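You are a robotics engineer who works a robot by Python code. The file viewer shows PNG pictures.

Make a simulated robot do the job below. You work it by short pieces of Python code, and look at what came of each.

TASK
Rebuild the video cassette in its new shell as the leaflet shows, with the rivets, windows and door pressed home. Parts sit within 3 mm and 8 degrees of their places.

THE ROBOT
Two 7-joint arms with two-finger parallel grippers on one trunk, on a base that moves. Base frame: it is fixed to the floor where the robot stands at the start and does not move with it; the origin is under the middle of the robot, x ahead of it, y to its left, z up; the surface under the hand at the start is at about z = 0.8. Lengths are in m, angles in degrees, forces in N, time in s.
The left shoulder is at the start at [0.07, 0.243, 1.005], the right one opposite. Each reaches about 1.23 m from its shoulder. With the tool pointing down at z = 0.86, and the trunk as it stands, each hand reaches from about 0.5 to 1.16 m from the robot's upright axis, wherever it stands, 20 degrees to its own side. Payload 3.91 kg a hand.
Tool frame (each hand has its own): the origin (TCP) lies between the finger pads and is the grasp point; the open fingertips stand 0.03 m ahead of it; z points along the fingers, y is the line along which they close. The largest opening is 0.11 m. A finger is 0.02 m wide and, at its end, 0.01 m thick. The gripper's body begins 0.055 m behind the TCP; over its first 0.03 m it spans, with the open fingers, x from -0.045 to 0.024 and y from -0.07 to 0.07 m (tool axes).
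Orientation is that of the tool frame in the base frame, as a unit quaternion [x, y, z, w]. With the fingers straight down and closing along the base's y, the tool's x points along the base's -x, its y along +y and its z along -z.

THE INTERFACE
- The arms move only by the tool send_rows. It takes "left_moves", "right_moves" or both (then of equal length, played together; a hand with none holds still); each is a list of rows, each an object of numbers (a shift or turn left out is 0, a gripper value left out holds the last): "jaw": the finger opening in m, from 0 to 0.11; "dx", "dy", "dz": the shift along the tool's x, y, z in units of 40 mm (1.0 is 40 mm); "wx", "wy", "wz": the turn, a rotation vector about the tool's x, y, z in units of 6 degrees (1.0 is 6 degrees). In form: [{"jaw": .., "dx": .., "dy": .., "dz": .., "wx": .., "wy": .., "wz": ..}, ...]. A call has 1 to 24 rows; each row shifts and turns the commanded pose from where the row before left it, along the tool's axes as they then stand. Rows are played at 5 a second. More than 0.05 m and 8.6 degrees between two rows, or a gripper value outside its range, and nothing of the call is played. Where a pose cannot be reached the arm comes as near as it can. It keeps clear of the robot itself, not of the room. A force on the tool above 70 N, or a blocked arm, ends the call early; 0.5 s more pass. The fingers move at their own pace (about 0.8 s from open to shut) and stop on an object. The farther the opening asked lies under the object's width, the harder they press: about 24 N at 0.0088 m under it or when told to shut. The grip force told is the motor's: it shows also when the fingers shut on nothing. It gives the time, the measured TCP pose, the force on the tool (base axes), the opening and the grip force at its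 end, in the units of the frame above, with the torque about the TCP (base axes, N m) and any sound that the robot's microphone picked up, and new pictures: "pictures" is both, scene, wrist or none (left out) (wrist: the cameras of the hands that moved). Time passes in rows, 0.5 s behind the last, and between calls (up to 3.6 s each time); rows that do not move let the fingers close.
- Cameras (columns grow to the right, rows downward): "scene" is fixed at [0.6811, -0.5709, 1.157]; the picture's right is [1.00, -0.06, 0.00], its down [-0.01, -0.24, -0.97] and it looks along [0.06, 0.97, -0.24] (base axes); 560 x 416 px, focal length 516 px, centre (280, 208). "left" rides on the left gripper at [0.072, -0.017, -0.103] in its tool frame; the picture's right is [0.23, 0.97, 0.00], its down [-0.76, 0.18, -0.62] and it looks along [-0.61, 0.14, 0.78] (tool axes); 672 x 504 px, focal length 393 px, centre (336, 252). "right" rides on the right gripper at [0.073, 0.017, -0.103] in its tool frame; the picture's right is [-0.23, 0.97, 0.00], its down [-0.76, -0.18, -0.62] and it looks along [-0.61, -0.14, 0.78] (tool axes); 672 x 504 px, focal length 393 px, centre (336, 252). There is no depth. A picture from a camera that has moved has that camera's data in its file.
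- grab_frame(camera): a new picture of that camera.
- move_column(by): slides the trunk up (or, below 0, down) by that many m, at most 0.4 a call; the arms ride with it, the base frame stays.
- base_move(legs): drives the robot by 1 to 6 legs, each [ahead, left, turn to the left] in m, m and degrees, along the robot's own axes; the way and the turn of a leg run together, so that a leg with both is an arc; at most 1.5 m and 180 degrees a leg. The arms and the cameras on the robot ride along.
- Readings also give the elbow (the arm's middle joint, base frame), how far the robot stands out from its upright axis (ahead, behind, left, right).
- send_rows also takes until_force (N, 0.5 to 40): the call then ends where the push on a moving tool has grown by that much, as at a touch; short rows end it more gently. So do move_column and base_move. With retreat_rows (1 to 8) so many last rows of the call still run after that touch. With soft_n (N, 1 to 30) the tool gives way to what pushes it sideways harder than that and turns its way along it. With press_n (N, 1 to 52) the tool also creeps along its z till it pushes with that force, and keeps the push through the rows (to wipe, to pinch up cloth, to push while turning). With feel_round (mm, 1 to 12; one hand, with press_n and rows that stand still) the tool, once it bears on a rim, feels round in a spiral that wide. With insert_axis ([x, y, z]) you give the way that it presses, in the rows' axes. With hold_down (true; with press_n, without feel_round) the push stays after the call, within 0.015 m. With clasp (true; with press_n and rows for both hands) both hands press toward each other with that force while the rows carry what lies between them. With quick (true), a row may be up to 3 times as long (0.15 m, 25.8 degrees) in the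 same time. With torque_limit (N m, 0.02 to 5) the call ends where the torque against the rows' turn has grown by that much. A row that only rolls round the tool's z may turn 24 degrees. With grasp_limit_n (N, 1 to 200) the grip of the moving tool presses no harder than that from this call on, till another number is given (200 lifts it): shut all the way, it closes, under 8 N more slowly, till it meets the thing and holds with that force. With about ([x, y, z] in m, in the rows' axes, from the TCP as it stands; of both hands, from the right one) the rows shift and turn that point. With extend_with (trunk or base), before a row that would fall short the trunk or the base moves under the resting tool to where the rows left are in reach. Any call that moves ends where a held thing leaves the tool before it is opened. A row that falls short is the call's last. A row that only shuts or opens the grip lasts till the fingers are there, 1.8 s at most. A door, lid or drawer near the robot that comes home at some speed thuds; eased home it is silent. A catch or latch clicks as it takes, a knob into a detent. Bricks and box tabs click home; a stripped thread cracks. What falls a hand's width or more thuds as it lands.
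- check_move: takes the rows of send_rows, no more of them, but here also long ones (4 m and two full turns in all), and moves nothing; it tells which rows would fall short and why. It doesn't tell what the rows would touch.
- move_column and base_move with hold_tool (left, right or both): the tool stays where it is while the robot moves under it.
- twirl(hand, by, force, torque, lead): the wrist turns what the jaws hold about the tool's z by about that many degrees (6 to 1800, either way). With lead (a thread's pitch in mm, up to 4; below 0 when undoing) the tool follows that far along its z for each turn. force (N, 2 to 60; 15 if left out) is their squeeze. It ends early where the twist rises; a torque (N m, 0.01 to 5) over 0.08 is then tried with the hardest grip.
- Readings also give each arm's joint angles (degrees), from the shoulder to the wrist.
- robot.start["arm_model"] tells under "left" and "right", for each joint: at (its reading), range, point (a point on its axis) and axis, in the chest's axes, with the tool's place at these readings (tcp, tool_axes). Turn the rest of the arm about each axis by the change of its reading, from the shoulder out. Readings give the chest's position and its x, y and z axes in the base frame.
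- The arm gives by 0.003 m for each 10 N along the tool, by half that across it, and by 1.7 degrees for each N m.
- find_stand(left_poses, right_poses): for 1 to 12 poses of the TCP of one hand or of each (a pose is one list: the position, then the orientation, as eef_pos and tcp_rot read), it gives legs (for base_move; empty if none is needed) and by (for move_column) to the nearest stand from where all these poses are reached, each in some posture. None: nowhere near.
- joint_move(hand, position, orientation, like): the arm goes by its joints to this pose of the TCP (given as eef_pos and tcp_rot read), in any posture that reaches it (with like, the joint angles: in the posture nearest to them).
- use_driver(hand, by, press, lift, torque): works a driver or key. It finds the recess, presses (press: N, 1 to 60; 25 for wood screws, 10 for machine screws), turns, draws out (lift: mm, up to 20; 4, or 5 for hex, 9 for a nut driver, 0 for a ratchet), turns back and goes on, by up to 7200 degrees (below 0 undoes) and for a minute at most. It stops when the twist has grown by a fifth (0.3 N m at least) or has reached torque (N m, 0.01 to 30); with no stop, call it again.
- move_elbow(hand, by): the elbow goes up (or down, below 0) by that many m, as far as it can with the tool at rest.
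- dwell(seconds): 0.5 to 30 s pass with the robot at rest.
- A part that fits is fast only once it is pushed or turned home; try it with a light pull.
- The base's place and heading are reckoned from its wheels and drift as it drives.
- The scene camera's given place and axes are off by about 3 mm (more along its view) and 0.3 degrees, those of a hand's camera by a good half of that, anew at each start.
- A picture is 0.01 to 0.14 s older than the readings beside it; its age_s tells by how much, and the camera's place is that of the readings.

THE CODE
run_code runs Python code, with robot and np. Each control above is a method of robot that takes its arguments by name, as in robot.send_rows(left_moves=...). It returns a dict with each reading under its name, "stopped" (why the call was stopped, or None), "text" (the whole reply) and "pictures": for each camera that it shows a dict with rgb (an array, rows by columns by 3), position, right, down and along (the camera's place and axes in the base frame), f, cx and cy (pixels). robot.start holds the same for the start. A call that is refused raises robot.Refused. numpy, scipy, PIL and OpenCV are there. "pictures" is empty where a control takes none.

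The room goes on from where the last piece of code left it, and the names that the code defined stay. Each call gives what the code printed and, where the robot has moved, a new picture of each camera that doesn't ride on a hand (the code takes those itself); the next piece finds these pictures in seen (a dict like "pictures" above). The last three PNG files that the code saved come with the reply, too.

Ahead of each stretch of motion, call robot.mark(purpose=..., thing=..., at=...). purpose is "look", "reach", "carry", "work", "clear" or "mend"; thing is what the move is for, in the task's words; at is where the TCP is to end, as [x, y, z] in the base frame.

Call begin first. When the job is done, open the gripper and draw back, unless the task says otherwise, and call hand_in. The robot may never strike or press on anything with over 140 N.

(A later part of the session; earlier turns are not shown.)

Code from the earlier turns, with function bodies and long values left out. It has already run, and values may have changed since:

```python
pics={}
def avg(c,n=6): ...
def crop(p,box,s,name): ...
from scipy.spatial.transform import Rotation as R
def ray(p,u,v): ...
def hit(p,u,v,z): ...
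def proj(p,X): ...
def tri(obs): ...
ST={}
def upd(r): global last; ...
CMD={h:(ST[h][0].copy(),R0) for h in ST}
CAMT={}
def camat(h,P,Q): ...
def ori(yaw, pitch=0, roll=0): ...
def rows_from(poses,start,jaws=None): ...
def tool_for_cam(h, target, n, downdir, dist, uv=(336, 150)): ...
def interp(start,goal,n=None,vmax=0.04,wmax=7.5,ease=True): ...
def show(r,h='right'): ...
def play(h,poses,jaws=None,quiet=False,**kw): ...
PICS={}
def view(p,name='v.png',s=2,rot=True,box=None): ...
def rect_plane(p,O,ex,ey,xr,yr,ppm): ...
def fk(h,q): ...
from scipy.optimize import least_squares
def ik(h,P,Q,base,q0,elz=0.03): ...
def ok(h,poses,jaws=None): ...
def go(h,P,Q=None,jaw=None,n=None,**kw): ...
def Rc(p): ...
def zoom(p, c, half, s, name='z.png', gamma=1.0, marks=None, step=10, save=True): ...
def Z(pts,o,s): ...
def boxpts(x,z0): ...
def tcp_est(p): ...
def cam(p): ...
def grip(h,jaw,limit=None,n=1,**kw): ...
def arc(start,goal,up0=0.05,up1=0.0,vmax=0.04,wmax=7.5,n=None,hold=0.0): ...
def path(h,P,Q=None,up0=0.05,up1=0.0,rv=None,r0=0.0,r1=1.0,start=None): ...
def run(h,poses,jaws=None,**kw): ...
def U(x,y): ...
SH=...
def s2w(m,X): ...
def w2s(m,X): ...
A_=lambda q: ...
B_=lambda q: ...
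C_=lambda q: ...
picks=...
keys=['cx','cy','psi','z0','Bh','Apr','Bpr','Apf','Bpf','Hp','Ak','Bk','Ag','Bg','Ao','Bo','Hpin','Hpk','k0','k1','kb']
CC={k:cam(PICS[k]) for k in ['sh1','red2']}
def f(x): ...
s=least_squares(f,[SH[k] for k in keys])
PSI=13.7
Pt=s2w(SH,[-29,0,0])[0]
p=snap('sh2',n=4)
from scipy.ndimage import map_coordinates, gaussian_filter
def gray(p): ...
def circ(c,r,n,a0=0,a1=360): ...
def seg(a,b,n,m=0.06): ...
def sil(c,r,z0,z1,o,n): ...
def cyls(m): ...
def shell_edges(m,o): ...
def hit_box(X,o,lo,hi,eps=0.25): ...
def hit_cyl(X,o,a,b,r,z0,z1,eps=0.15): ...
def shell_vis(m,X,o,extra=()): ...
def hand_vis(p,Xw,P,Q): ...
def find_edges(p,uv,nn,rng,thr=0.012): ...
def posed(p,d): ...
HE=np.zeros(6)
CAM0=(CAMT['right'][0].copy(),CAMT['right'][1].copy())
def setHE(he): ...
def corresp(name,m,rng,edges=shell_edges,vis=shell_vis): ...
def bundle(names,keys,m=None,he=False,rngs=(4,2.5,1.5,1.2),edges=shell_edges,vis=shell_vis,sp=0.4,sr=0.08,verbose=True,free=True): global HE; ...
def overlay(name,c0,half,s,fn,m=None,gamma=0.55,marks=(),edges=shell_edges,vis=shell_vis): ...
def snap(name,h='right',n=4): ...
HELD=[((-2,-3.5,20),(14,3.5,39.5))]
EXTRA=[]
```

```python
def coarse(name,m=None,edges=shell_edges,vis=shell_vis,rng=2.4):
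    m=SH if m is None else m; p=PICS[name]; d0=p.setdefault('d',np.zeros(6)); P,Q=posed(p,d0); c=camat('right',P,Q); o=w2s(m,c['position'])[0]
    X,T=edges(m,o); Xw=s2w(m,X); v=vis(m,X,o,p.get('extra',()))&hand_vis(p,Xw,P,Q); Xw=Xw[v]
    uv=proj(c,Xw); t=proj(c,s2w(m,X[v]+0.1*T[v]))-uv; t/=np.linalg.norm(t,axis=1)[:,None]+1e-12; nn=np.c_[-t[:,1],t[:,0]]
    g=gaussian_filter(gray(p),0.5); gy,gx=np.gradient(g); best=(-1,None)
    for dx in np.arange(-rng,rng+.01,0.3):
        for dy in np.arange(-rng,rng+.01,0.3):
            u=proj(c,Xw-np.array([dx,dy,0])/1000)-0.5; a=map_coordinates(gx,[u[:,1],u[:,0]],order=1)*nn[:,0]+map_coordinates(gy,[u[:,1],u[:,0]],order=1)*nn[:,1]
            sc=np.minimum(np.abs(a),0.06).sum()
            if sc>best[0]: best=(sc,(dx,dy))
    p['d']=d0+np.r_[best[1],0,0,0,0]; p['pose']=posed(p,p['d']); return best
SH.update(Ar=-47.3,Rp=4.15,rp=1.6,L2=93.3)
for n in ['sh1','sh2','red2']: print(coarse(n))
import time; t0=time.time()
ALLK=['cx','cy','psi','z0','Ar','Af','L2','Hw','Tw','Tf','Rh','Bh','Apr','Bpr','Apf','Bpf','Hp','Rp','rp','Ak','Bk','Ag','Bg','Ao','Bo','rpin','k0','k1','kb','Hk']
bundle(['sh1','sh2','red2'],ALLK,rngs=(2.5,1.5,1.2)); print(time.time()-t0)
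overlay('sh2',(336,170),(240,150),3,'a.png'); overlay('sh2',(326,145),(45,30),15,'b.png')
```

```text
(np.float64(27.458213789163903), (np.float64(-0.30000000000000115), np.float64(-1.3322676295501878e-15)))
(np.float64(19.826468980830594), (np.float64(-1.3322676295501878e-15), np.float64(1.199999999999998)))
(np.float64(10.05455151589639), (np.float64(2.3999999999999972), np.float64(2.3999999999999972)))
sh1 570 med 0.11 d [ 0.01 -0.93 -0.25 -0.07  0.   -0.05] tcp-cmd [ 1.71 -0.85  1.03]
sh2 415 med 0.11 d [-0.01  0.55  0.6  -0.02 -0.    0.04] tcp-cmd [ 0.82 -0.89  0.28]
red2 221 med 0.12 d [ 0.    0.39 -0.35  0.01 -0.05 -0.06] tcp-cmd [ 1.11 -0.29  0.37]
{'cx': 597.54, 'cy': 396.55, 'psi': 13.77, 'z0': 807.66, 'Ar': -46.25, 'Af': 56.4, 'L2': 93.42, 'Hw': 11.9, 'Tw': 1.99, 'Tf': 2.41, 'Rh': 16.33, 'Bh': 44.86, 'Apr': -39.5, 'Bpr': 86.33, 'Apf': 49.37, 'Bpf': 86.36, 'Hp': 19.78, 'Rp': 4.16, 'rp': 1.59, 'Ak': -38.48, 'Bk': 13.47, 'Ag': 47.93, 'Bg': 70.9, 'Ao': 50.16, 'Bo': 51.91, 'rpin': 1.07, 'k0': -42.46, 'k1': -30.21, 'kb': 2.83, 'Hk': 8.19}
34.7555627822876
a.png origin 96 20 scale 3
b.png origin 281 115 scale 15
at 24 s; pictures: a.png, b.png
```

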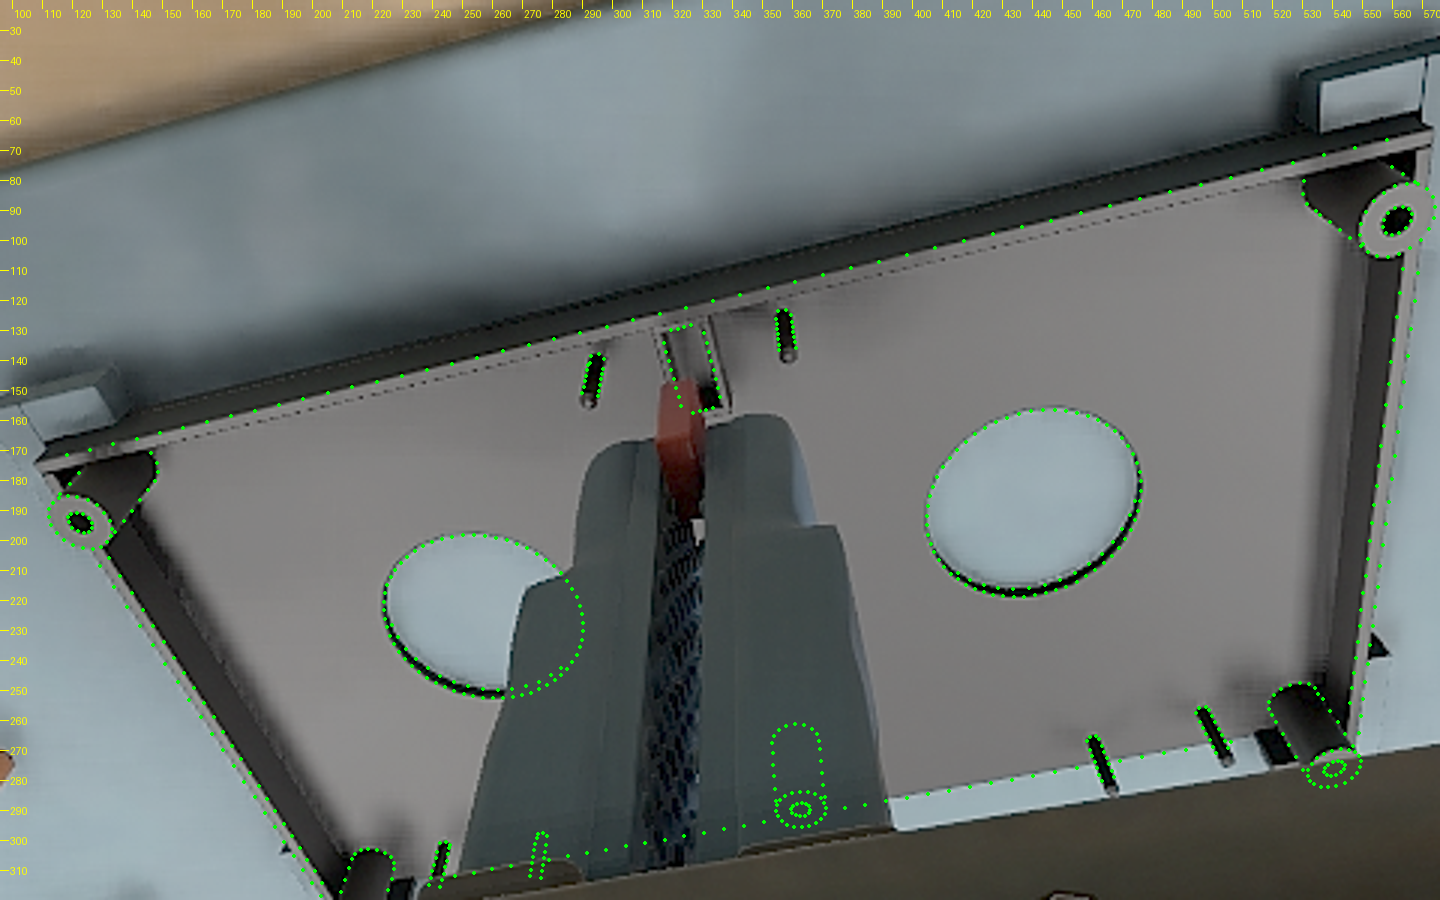

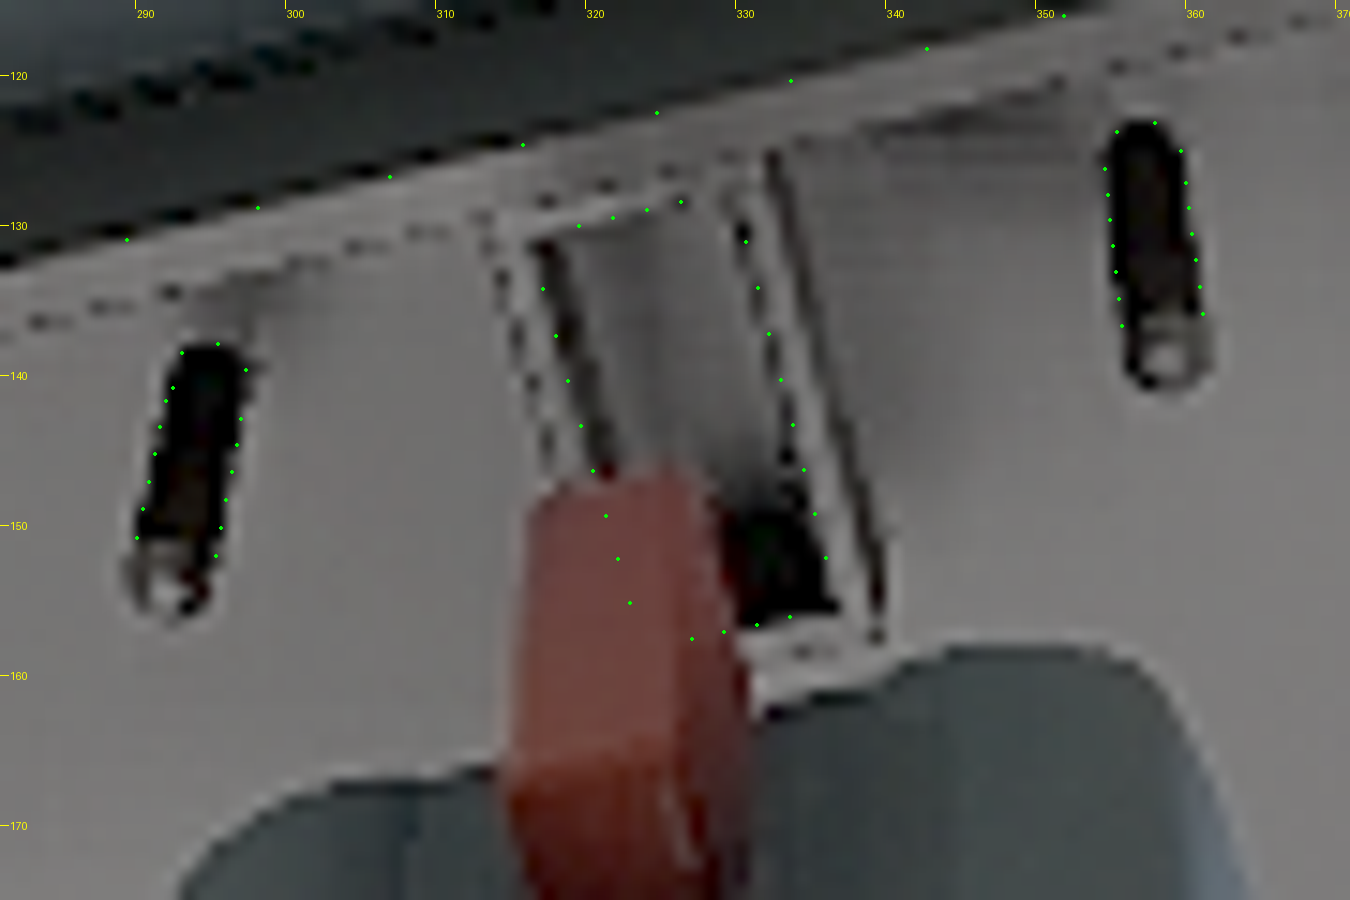

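```python
def cyl_edges(m,o):
    c=(m['a'],m['b']); zb=m['zb']; zt=zb+m['H']
    E=[circ(c+(zt,),m['r'],32),circ(c+(zt,),m['rh'],16),circ(c+(zb,),m['r'],32)]+sil(c,m['r'],zb,zt,o,10)
    return np.vstack([e[0] for e in E]),np.vstack([e[1] for e in E])
def cyl_vis(m,X,o,extra=()):
    return ~hit_cyl(X,o,m['a'],m['b'],m['r'],m['zb'],m['zb']+m['H'],0.05)
def frame(): return {k:SH[k] for k in ['cx','cy','psi','z0']}
def fitobj(names,keys,m,edges,vis,rngs=(2.5,1.5,1.2),verbose=True,sig=5):
    m0=dict(m)
    for rng in rngs:
        C={n:corresp(n,m,rng,edges,vis) for n in names}; cs={n:camat('right',*posed(PICS[n],PICS[n]['d'])) for n in names}
        def errs(mm):
            out=[]
            for n in names:
                c=cs[n];k=C[n]; X,_=edges(mm,w2s(mm,c['position'])[0]); out.append(((proj(c,s2w(mm,X[k['idx']]))-k['uv'])*k['n']).sum(1))
            return out
        def f(x):
            mm=dict(m); mm.update(zip(keys,x)); e=np.concatenate(errs(mm))/0.3; w=np.concatenate([C[n]['w'] for n in names])
            return np.r_[w*np.sign(e)*np.sqrt(np.log1p(e*e)),[(mm[k]-m0[k])/sig for k in keys]]
        s=least_squares(f,[m[k] for k in keys],max_nfev=20); m.update(zip(keys,s.x))
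    if verbose: print({k:round(float(m[k]),2) for k in keys},[(len(e),np.median(np.abs(e)).round(2)) for e in errs(m) if len(e)])
    return m
X,res=tri([(cam(PICS['sh1']),*U(1321,232)),(cam(PICS['sh2']),*U(1421,110))]); print(w2s(SH,X),res)
a,b,z=w2s(SH,X)[0]
OR=dict(frame(),a=a,b=b,zb=z-16,H=16,r=3.5,rh=1.6)
fitobj(['sh1','sh2'],['a','b','zb','H','r','rh'],OR,cyl_edges,cyl_vis)
for n,fn in [('sh1','a.png'),('sh2','b.png')]:
    c=proj(cam(PICS[n]),s2w(OR,[OR['a'],OR['b'],8]))[0]; overlay(n,c,24,16,fn,OR,1.0,edges=cyl_edges,vis=cyl_vis)
```

```text
[[  10.2446 -144.1712   15.656 ]] [array([-0.4,  0.1]), array([ 0.6, -0.1])]
{'a': 9.92, 'b': -144.73, 'zb': -0.49, 'H': 16.08, 'r': 3.52, 'rh': 1.43} [(72, np.float64(0.11)), (71, np.float64(0.09))]
a.png origin 101 213 scale 16
b.png origin 62 260 scale 16
at 24 s; pictures: a.png, b.png
```

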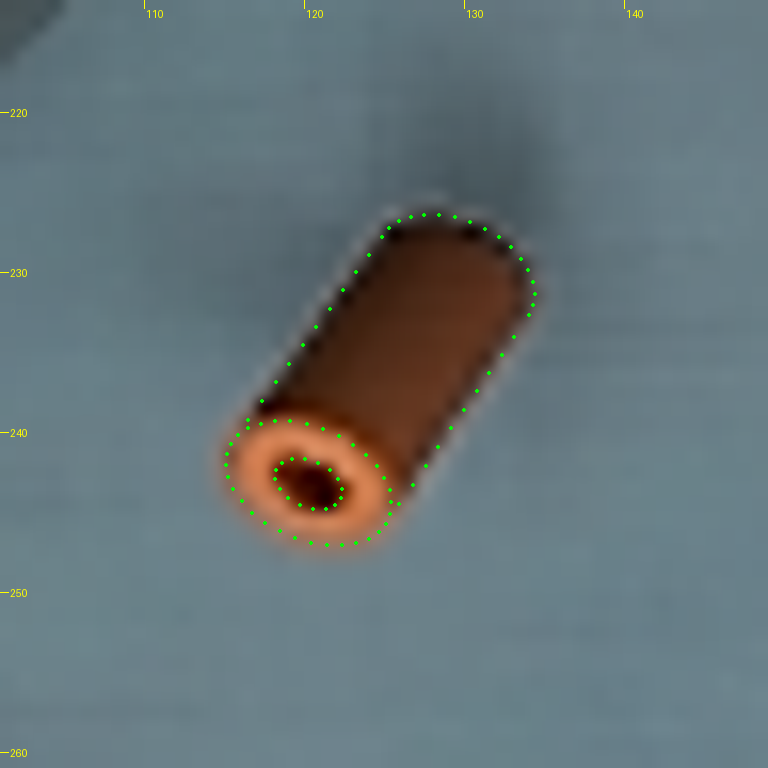

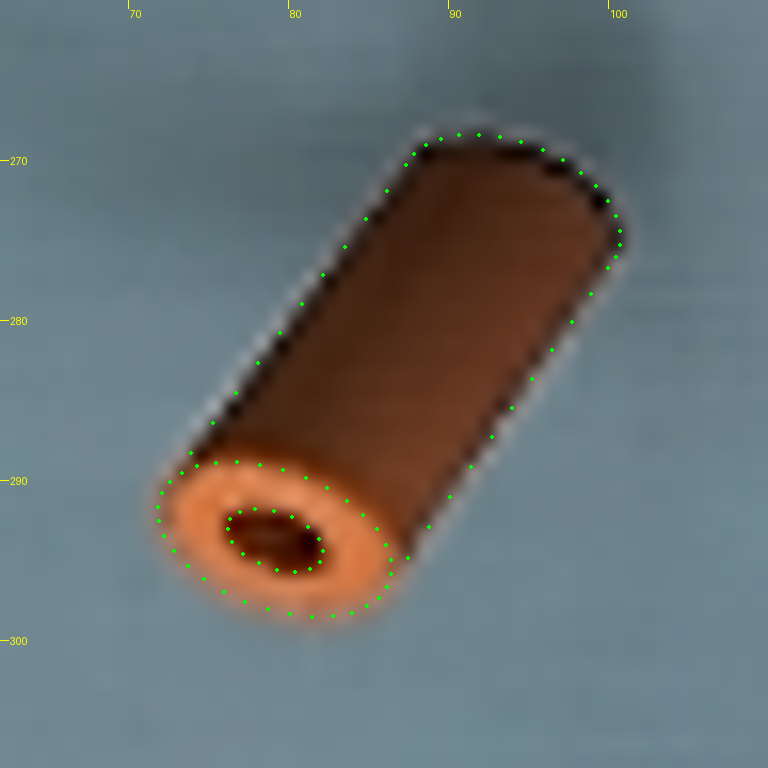

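```python
def lever_edges(m,o):
    a=np.radians(m['th']); ex=np.array([np.cos(a),np.sin(a),0]); ey=np.array([-np.sin(a),np.cos(a),0]); c=np.array([m['a'],m['b'],m['zb']]); k=np.array([0,0,m['H']])
    Cn=[c+sx*ex*m['L']/2+sy*ey*m['T']/2 for sx,sy in [(1,1),(1,-1),(-1,-1),(-1,1)]]; E=[]
    for i in range(4):
        n=6 if i%2==0 else 10
        E+=[seg(Cn[i],Cn[(i+1)%4],n,0.15),seg(Cn[i]+k,Cn[(i+1)%4]+k,n,0.15),seg(Cn[i],Cn[i]+k,8,0.15)]
    return np.vstack([e[0] for e in E]),np.vstack([e[1] for e in E])
def lever_vis(m,X,o,extra=()):
    Rr=R.from_euler('z',m['th'],degrees=True).inv(); c=np.array([m['a'],m['b'],m['zb']])
    return ~hit_box(Rr.apply(X-c),Rr.apply(o-c),(-m['L']/2,-m['T']/2,0),(m['L']/2,m['T']/2,m['H']),0.05)
for k,w in [('red3',0.02),('red4',0.014),('red5',0.0036)]:
    PICS[k]['w']=w; print(k,tcp_est(PICS[k])[0],PICS[k]['cmd'][0])
LV=dict(cx=827.6,cy=523.3,psi=0,z0=807.2,a=0,b=0,zb=0,th=102.8,L=10.8,T=4.1,H=14.8)
for k in ['red3','red4']:
    m=dict(LV); fitobj([k],['a','b','th','L','T','H'],m,lever_edges,lever_vis,rngs=(3,2,1.2))
P,Q=tcp_est(PICS['red4']); print('in tool',Q.inv().apply(s2w(m,[m['a'],m['b'],0])[0]-P)*1000)
overlay('red4',(327,168),30,16,'a.png',m,0.8,edges=lever_edges,vis=lever_vis)
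CT=camat('right',np.zeros(3),R.identity())
def tool_hit(u,v,axis,val):
    o,d=ray(CT,u,v); return (o+d*(val/1000-o[axis])/d[axis])*1000
print('near-bottom corners',tool_hit(*Z((505,343),(260,110),9),2,35.1),tool_hit(*Z((605,323),(260,110),9),2,35.1))
for uv in [(314.5,166.3),(303,167),(295,171),(291.5,176),(289,186),(287,208)]: print(tool_hit(*uv,0,9.5))
P,Q=PICS['sh2']['pose']; print(w2s(SH,P),(Q*ori(SH['psi']).inv()).as_rotvec(degrees=True))
```

```text
red3 [0.8268 0.5237 0.8628] [0.8254 0.5235 0.862 ]
red4 [0.8288 0.5151 0.8423] [0.8278 0.5153 0.8417]
red5 [0.8284 0.5143 0.8424] [0.8278 0.5153 0.8417]
{'a': -0.35, 'b': 0.46, 'th': 99.61, 'L': 10.15, 'T': 3.97, 'H': 15.4} [(71, np.float64(0.4))]
{'a': 0.05, 'b': 0.42, 'th': 102.65, 'L': 10.7, 'T': 4.36, 'H': 15.23} [(57, np.float64(0.17))]
in tool [ 8.5857  0.8778 35.1344]
a.png origin 297 138 scale 16
near-bottom corners [13.8999 -2.3613 35.1   ] [13.8043  1.8272 35.1   ]
[ 9.5    -3.9284 29.7234]
[ 9.5    -8.3874 31.2126]
[  9.5    -11.3083  29.3257]
[  9.5    -12.3331  25.8873]
[  9.5    -12.575   18.6632]
[  9.5    -11.8372   4.1909]
[[-28.6878   0.0285  60.6282]] [ 0.1106  0.0024 -0.3496]
at 24 s; pictures: a.png
```

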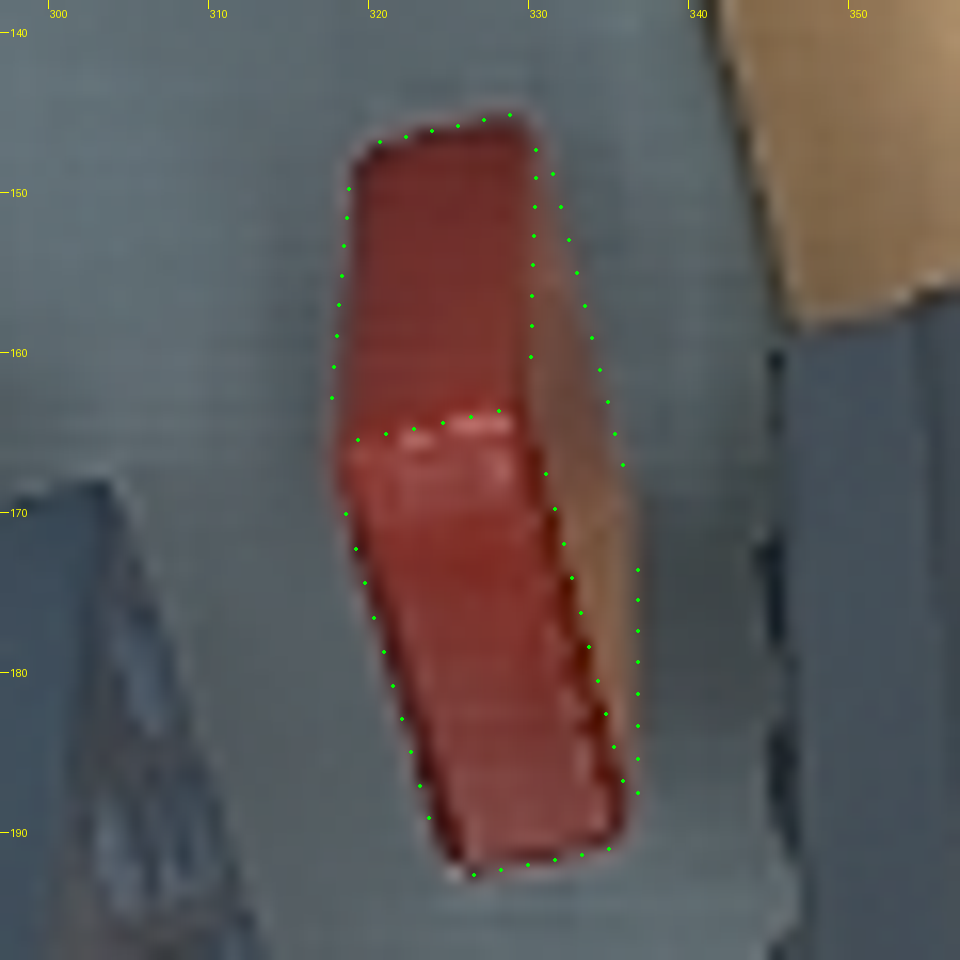

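```python
def fitpose(name,m=None,edges=shell_edges,vis=shell_vis,rngs=(2.0,1.3,1.2),sp=0.6,sr=0.1,co=True):
    m=SH if m is None else m; p=PICS[name]
    if co: p['d']=np.zeros(6); coarse(name,m,edges,vis,1.8)
    P0,Q0=tcp_est(p)
    for rng in rngs:
        k=corresp(name,m,rng,edges,vis); P,Q=posed(p,p['d']); X,_=edges(m,w2s(m,camat('right',P,Q)['position'])[0]); Xw=s2w(m,X[k['idx']])
        def er(d): return ((proj(camat('right',P0+d[:3]/1000,R.from_rotvec(np.radians(d[3:]))*Q0),Xw)-k['uv'])*k['n']).sum(1)
        def f(d):
            e=er(d)/0.3; return np.r_[k['w']*np.sign(e)*np.sqrt(np.log1p(e*e))*0.6,d/np.array([sp]*3+[sr]*3)]
        s=least_squares(f,p['d'],max_nfev=25); p['d']=s.x
    p['pose']=posed(p,p['d']); P,Q=p['pose']
    print(name,'n',len(Xw),'med',np.median(np.abs(er(s.x))).round(2),'d',s.x.round(2),'| tcp(shell)',w2s(SH,P)[0].round(2),'rot',(ori(SH['psi']).inv()*Q).as_rotvec(degrees=True).round(2),'| tcp-cmd',((P-p['cmd'][0])*1000).round(2))
    return P,Q
def loc(name,**kw):
    snap(name); return fitpose(name,**kw)
def goto_rel(name,Pt,Qt=None,n=None,jaw=None,**kw):
    # move so that the true TCP (as located in picture `name`) reaches Pt,Qt
    p=PICS[name]; P,Q=p['pose']; Pc,Qc=p['cmd']
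    Pn=Pc+(np.array(Pt)-P); Qn=Qc if Qt is None else (Qt*Q.inv())*Qc
    poses=interp(CMD['right'],(Pn,Qn),n); ok('right',poses)
    return play('right',poses,[jaw]*len(poses),**kw)
r=goto_rel('sh2',s2w(SH,[-27.5,0.27,45.2])[0],ori(SH['psi']),n=4)
loc('sh3')
def lev_marks(name):
    P,Q=PICS[name]['pose']; X=np.array([[13.85,-2.3,35.1],[13.85,1.8,35.1],[3.2,1.8,35.1],[3.2,-2.3,35.1],[13.85,-2.3,35.1]])/1000
    S=w2s(SH,P+Q.apply(X)); print(S[:4].round(2)); S[:,2]=SH['Hk']; return [(proj(cam(PICS[name]),s2w(SH,S)),(255,255,0),'line')]
overlay('sh3',(326,155),(45,30),15,'b.png',marks=lev_marks('sh3'))
```

```text
t 25.4 stopped None pos [0.5691, 0.3908, 0.8517] rot [-0.121, 0.993, 0.0, 0.0] F [0.2, -0.6, 0.1] T [-0.04, -0.04, 0.01] w 0.0036 gf 15.5
    ["right joints allow a turn about the tool's z of: [250.0, -80.0]"]
sh3 n 340 med 0.1 d [ 1.2  -0.31  0.22  0.02 -0.04 -0.08] | tcp(shell) [-28.09   0.65  45.28] rot [-0.   -0.03 -0.05] | tcp-cmd [ 0.15 -0.67  0.37]
[[-41.92  -1.67  10.17]
 [-41.93   2.43  10.17]
 [-31.28   2.44  10.18]
 [-31.27  -1.66  10.18]]
b.png origin 281 125 scale 15
at 25 s; pictures: scene, b.png
```

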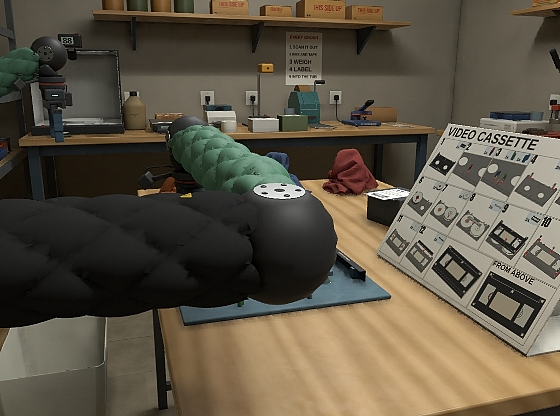

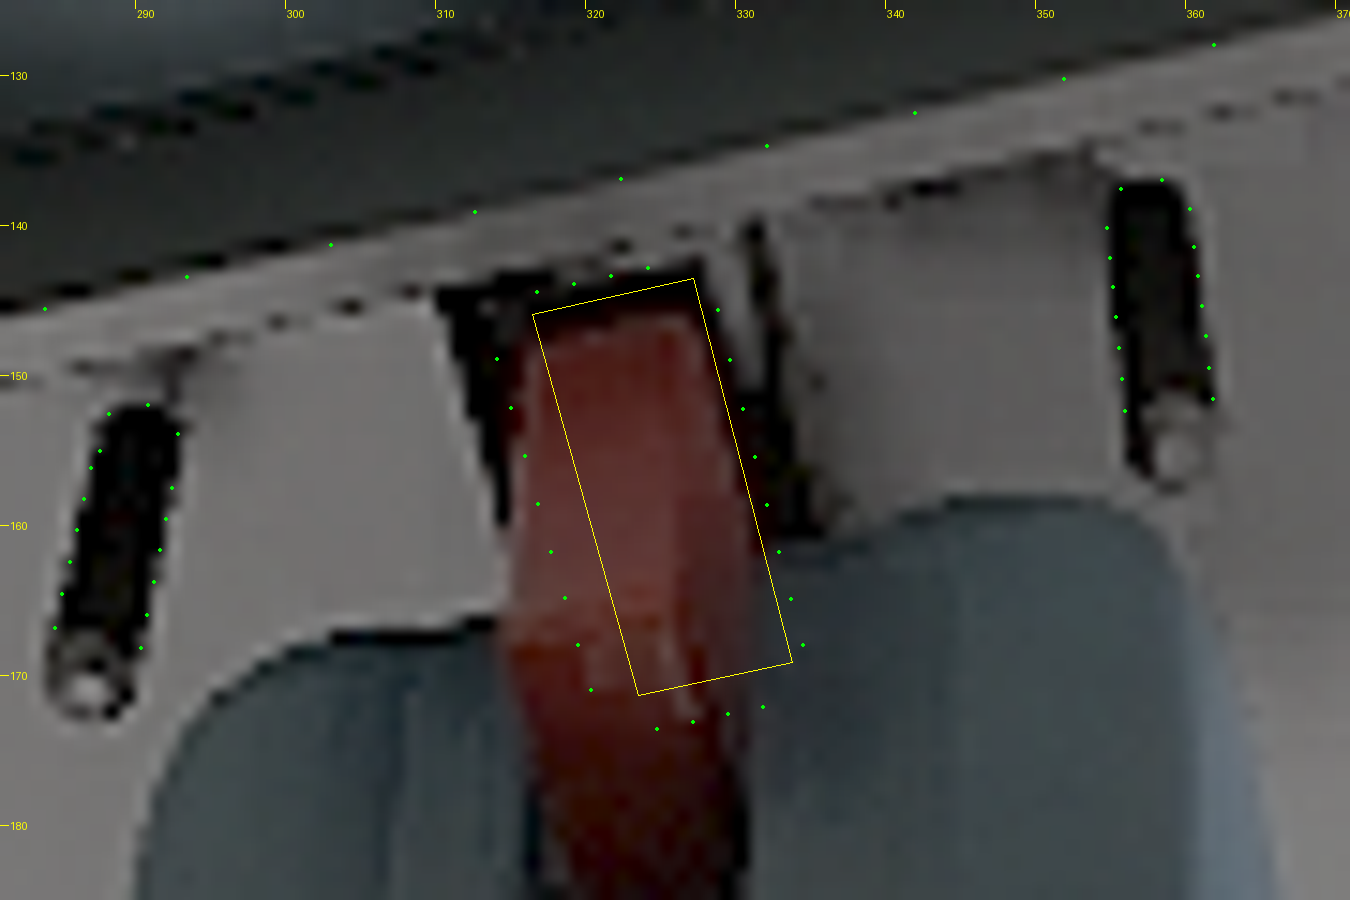

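```python
def descend(name,ab,z_end,z_align=None,step=1.5,force=2.5,Qt=None,**kw):
    p=PICS[name]; P,Q=p['pose']; Pc,Qc=p['cmd']; off=Pc-P; z=w2s(SH,CMD['right'][0]-off)[0][2]
    Qn=CMD['right'][1] if Qt is None else (Qt*Q.inv())*Qc
    if z_align is None: z_align=z-0.5
    n=int(np.ceil((z_align-z_end)/step)); zs=[z_align]+list(np.linspace(z_align,z_end,n+1)[1:])
    poses=[(s2w(SH,[ab[0],ab[1],zz])[0]+off,Qn) for zz in zs]
    return play('right',poses,until_force=force,**kw)
r=descend('sh3',(-27.55,0.27),39.3)
loc('sh4')
overlay('sh4',(326,155),(45,30),15,'b.png',marks=lev_marks('sh4'))
```

```text
t 26.8 stopped None pos [0.5704, 0.3904, 0.8466] rot [-0.121, 0.993, 0.0, 0.0] F [-0.9, 0.4, 0.1] T [0.02, -0.03, -0.01] w 0.0036 gf 15.1
    ["right joints allow a turn about the tool's z of: [260.0, -80.0]"]
sh4 n 333 med 0.11 d [ 0.19 -0.05  0.17 -0.   -0.03 -0.08] | tcp(shell) [-27.12  -0.21  39.82] rot [-0.01 -0.05 -0.04] | tcp-cmd [ 0.68 -1.03  0.89]
[[-40.94  -2.51   4.71]
 [-40.94   1.59   4.71]
 [-30.29   1.59   4.72]
 [-30.29  -2.51   4.72]]
b.png origin 281 125 scale 15
at 27 s; pictures: scene, b.png
```

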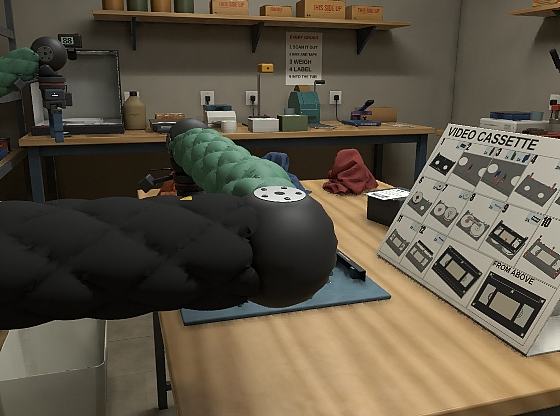

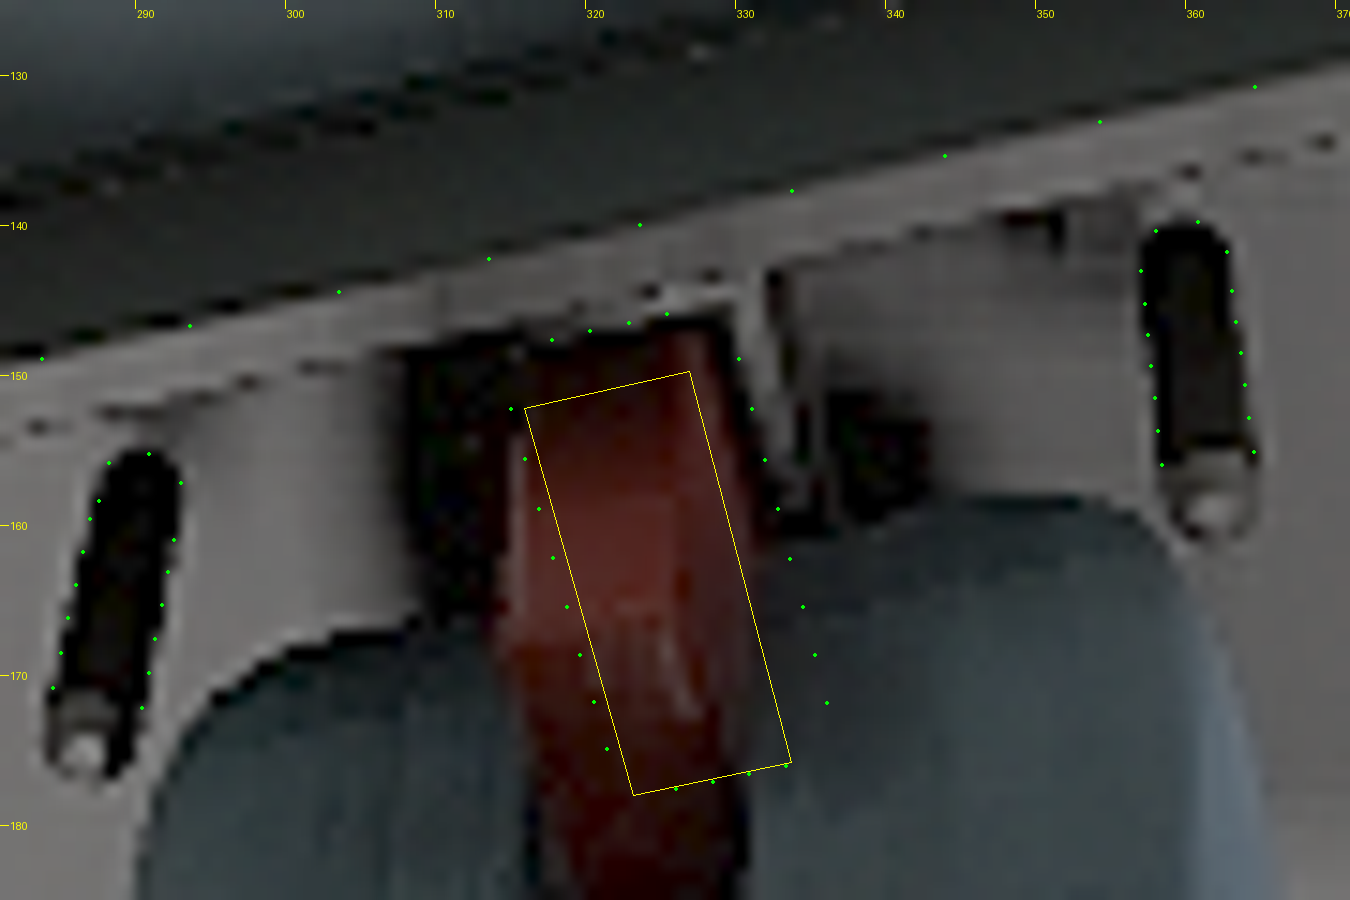

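```python
robot.mark(purpose='clear',thing='red lever',at=s2w(SH,[-22,0,70])[0].tolist())
r=grip('right',0.0068)
HELD=[]
loc('sh5')
Pc,Qc=CMD['right']; ea=R.from_euler('z',SH['psi'],degrees=True).apply([1,0,0]); eb=np.cross([0,0,1],ea); ez=np.array([0,0,1.])
poses=[(Pc+ea*0.0015+eb*0.0002+ez*0.001,Qc),(Pc+ea*0.003+ez*0.004,Qc),(Pc+ea*0.004+ez*0.012,Qc),(Pc+ea*0.005+ez*0.028,Qc)]
r=play('right',poses)
EXTRA=[('box',(-43,-3,2),(-30,3,18.5))]
loc('sh6')
zoom(PICS['sh5'],(326,155),(45,30),13,'a.png',gamma=0.55)
overlay('sh6',(326,135),(45,35),13,'b.png')
```

```text
t 27.9 stopped None pos [0.5696, 0.3918, 0.8475] rot [-0.121, 0.993, -0.001, -0.001] F [-0.2, -1.2, 1.7] T [0.0, 0.01, -0.02] w 0.0069 gf 0.1
    ["right joints allow a turn about the tool's z of: [260.0, -80.0]"]
sh5 n 343 med 0.11 d [ 0.71 -1.25 -0.39 -0.01 -0.03 -0.07] | tcp(shell) [-26.76   0.26  39.51] rot [ 0.2   0.09 -0.03] | tcp-cmd [ 0.93 -0.49  0.57]
t 29.1 stopped None pos [0.5755, 0.3921, 0.8729] rot [-0.121, 0.993, -0.001, -0.001] F [-0.9, -0.1, 0.2] T [0.0, -0.03, 0.03] w 0.0069 gf 0.0
    ["right joints allow a turn about the tool's z of: [260.0, -80.0]"]
sh6 n 475 med 0.11 d [ 0.22 -0.67  0.35 -0.01  0.   -0.06] | tcp(shell) [-22.42   0.56  66.96] rot [ 0.14  0.06 -0.04] | tcp-cmd [ 0.21 -0.35  0.03]
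a.png origin 281 125 scale 13
b.png origin 281 100 scale 13
at 29 s; pictures: scene, a.png, b.png
```

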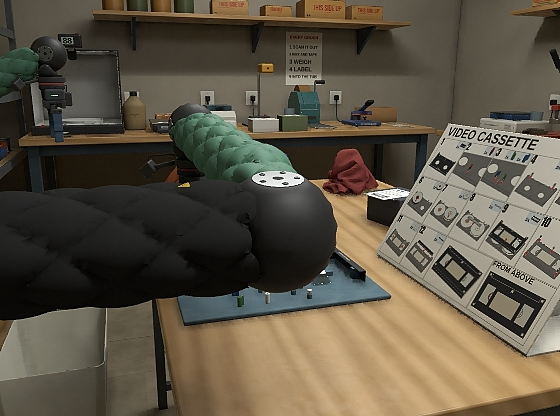

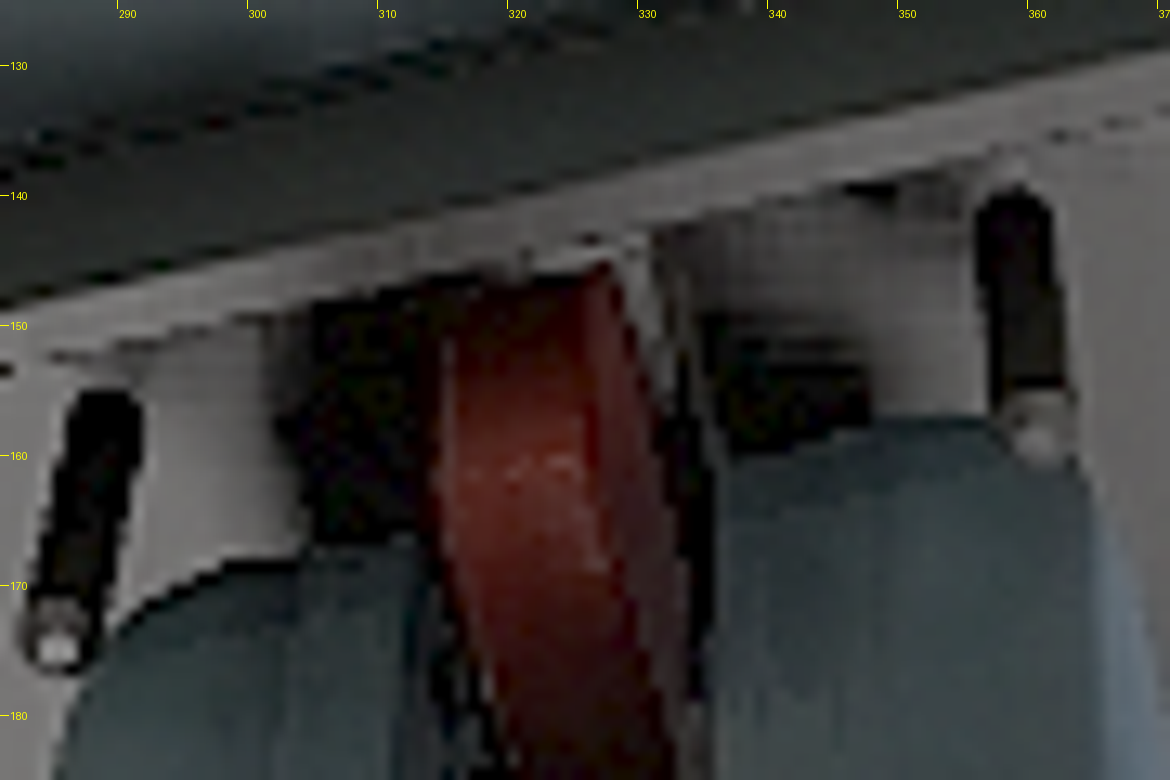

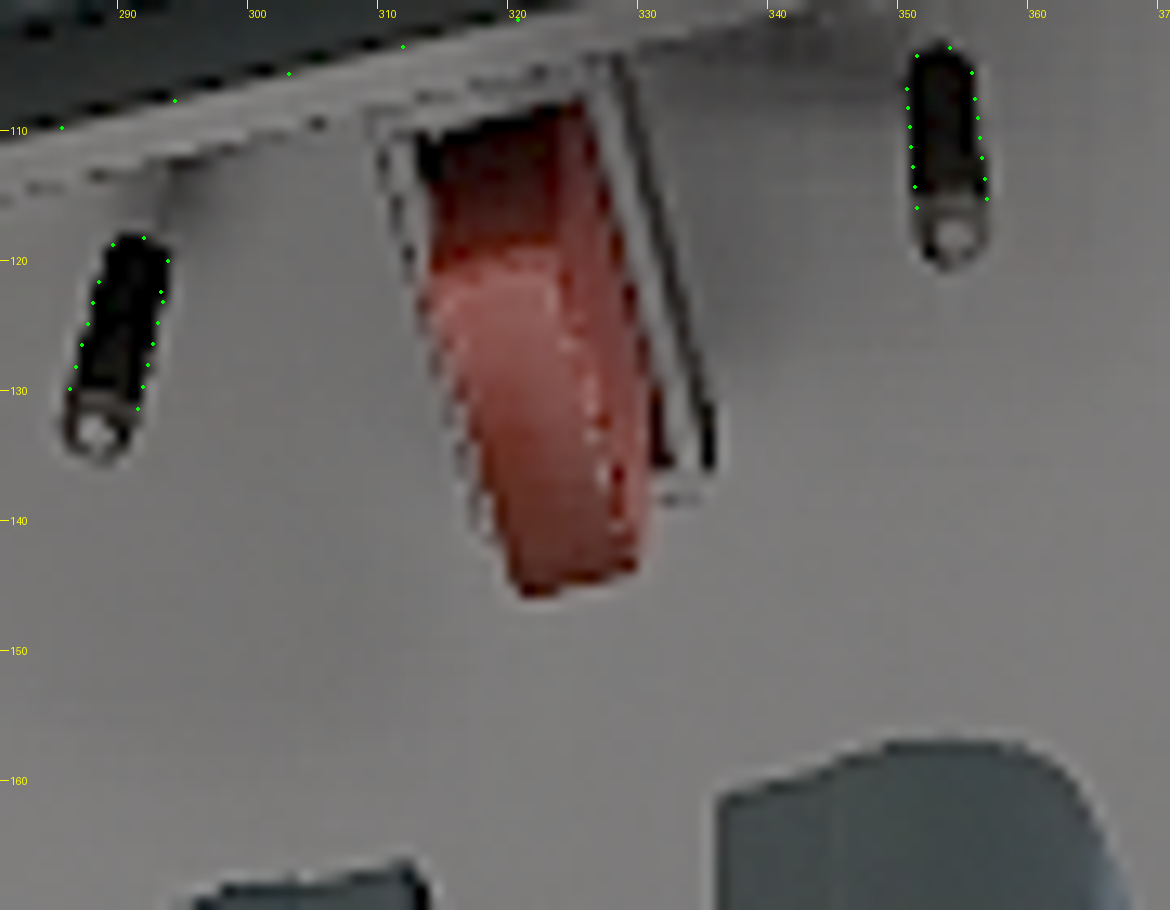

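```python
m=dict(frame(),a=-36,b=0,zb=2.4,th=0,L=10.7,T=4.2,H=15.0)
ex=PICS['sh6']['extra']
def lever_vis2(m,X,o,extra=()): return lever_vis(m,X,o)&(X[:,2]>9.5)
fitobj(['sh6'],['a','b','th'],m,lever_edges,lever_vis2)
zoom(PICS['sh1'],(60,262),(45,28),16,'a.png',gamma=0.8,step=5)
zoom(PICS['sh2'],(25,298),(25,25),16,'b.png',gamma=0.8,step=5)
zoom(dict(rgb=pics['right']['rgb']),(505,30),(45,28),16,'c.png',gamma=0.8,step=5)
```

```text
{'a': -35.97, 'b': -0.08, 'th': 1.0} [(41, np.float64(0.17))]
a.png origin 15 234 scale 16
b.png origin 0 273 scale 16
c.png origin 460 2 scale 16
at 29 s; pictures: a.png, b.png, c.png
```

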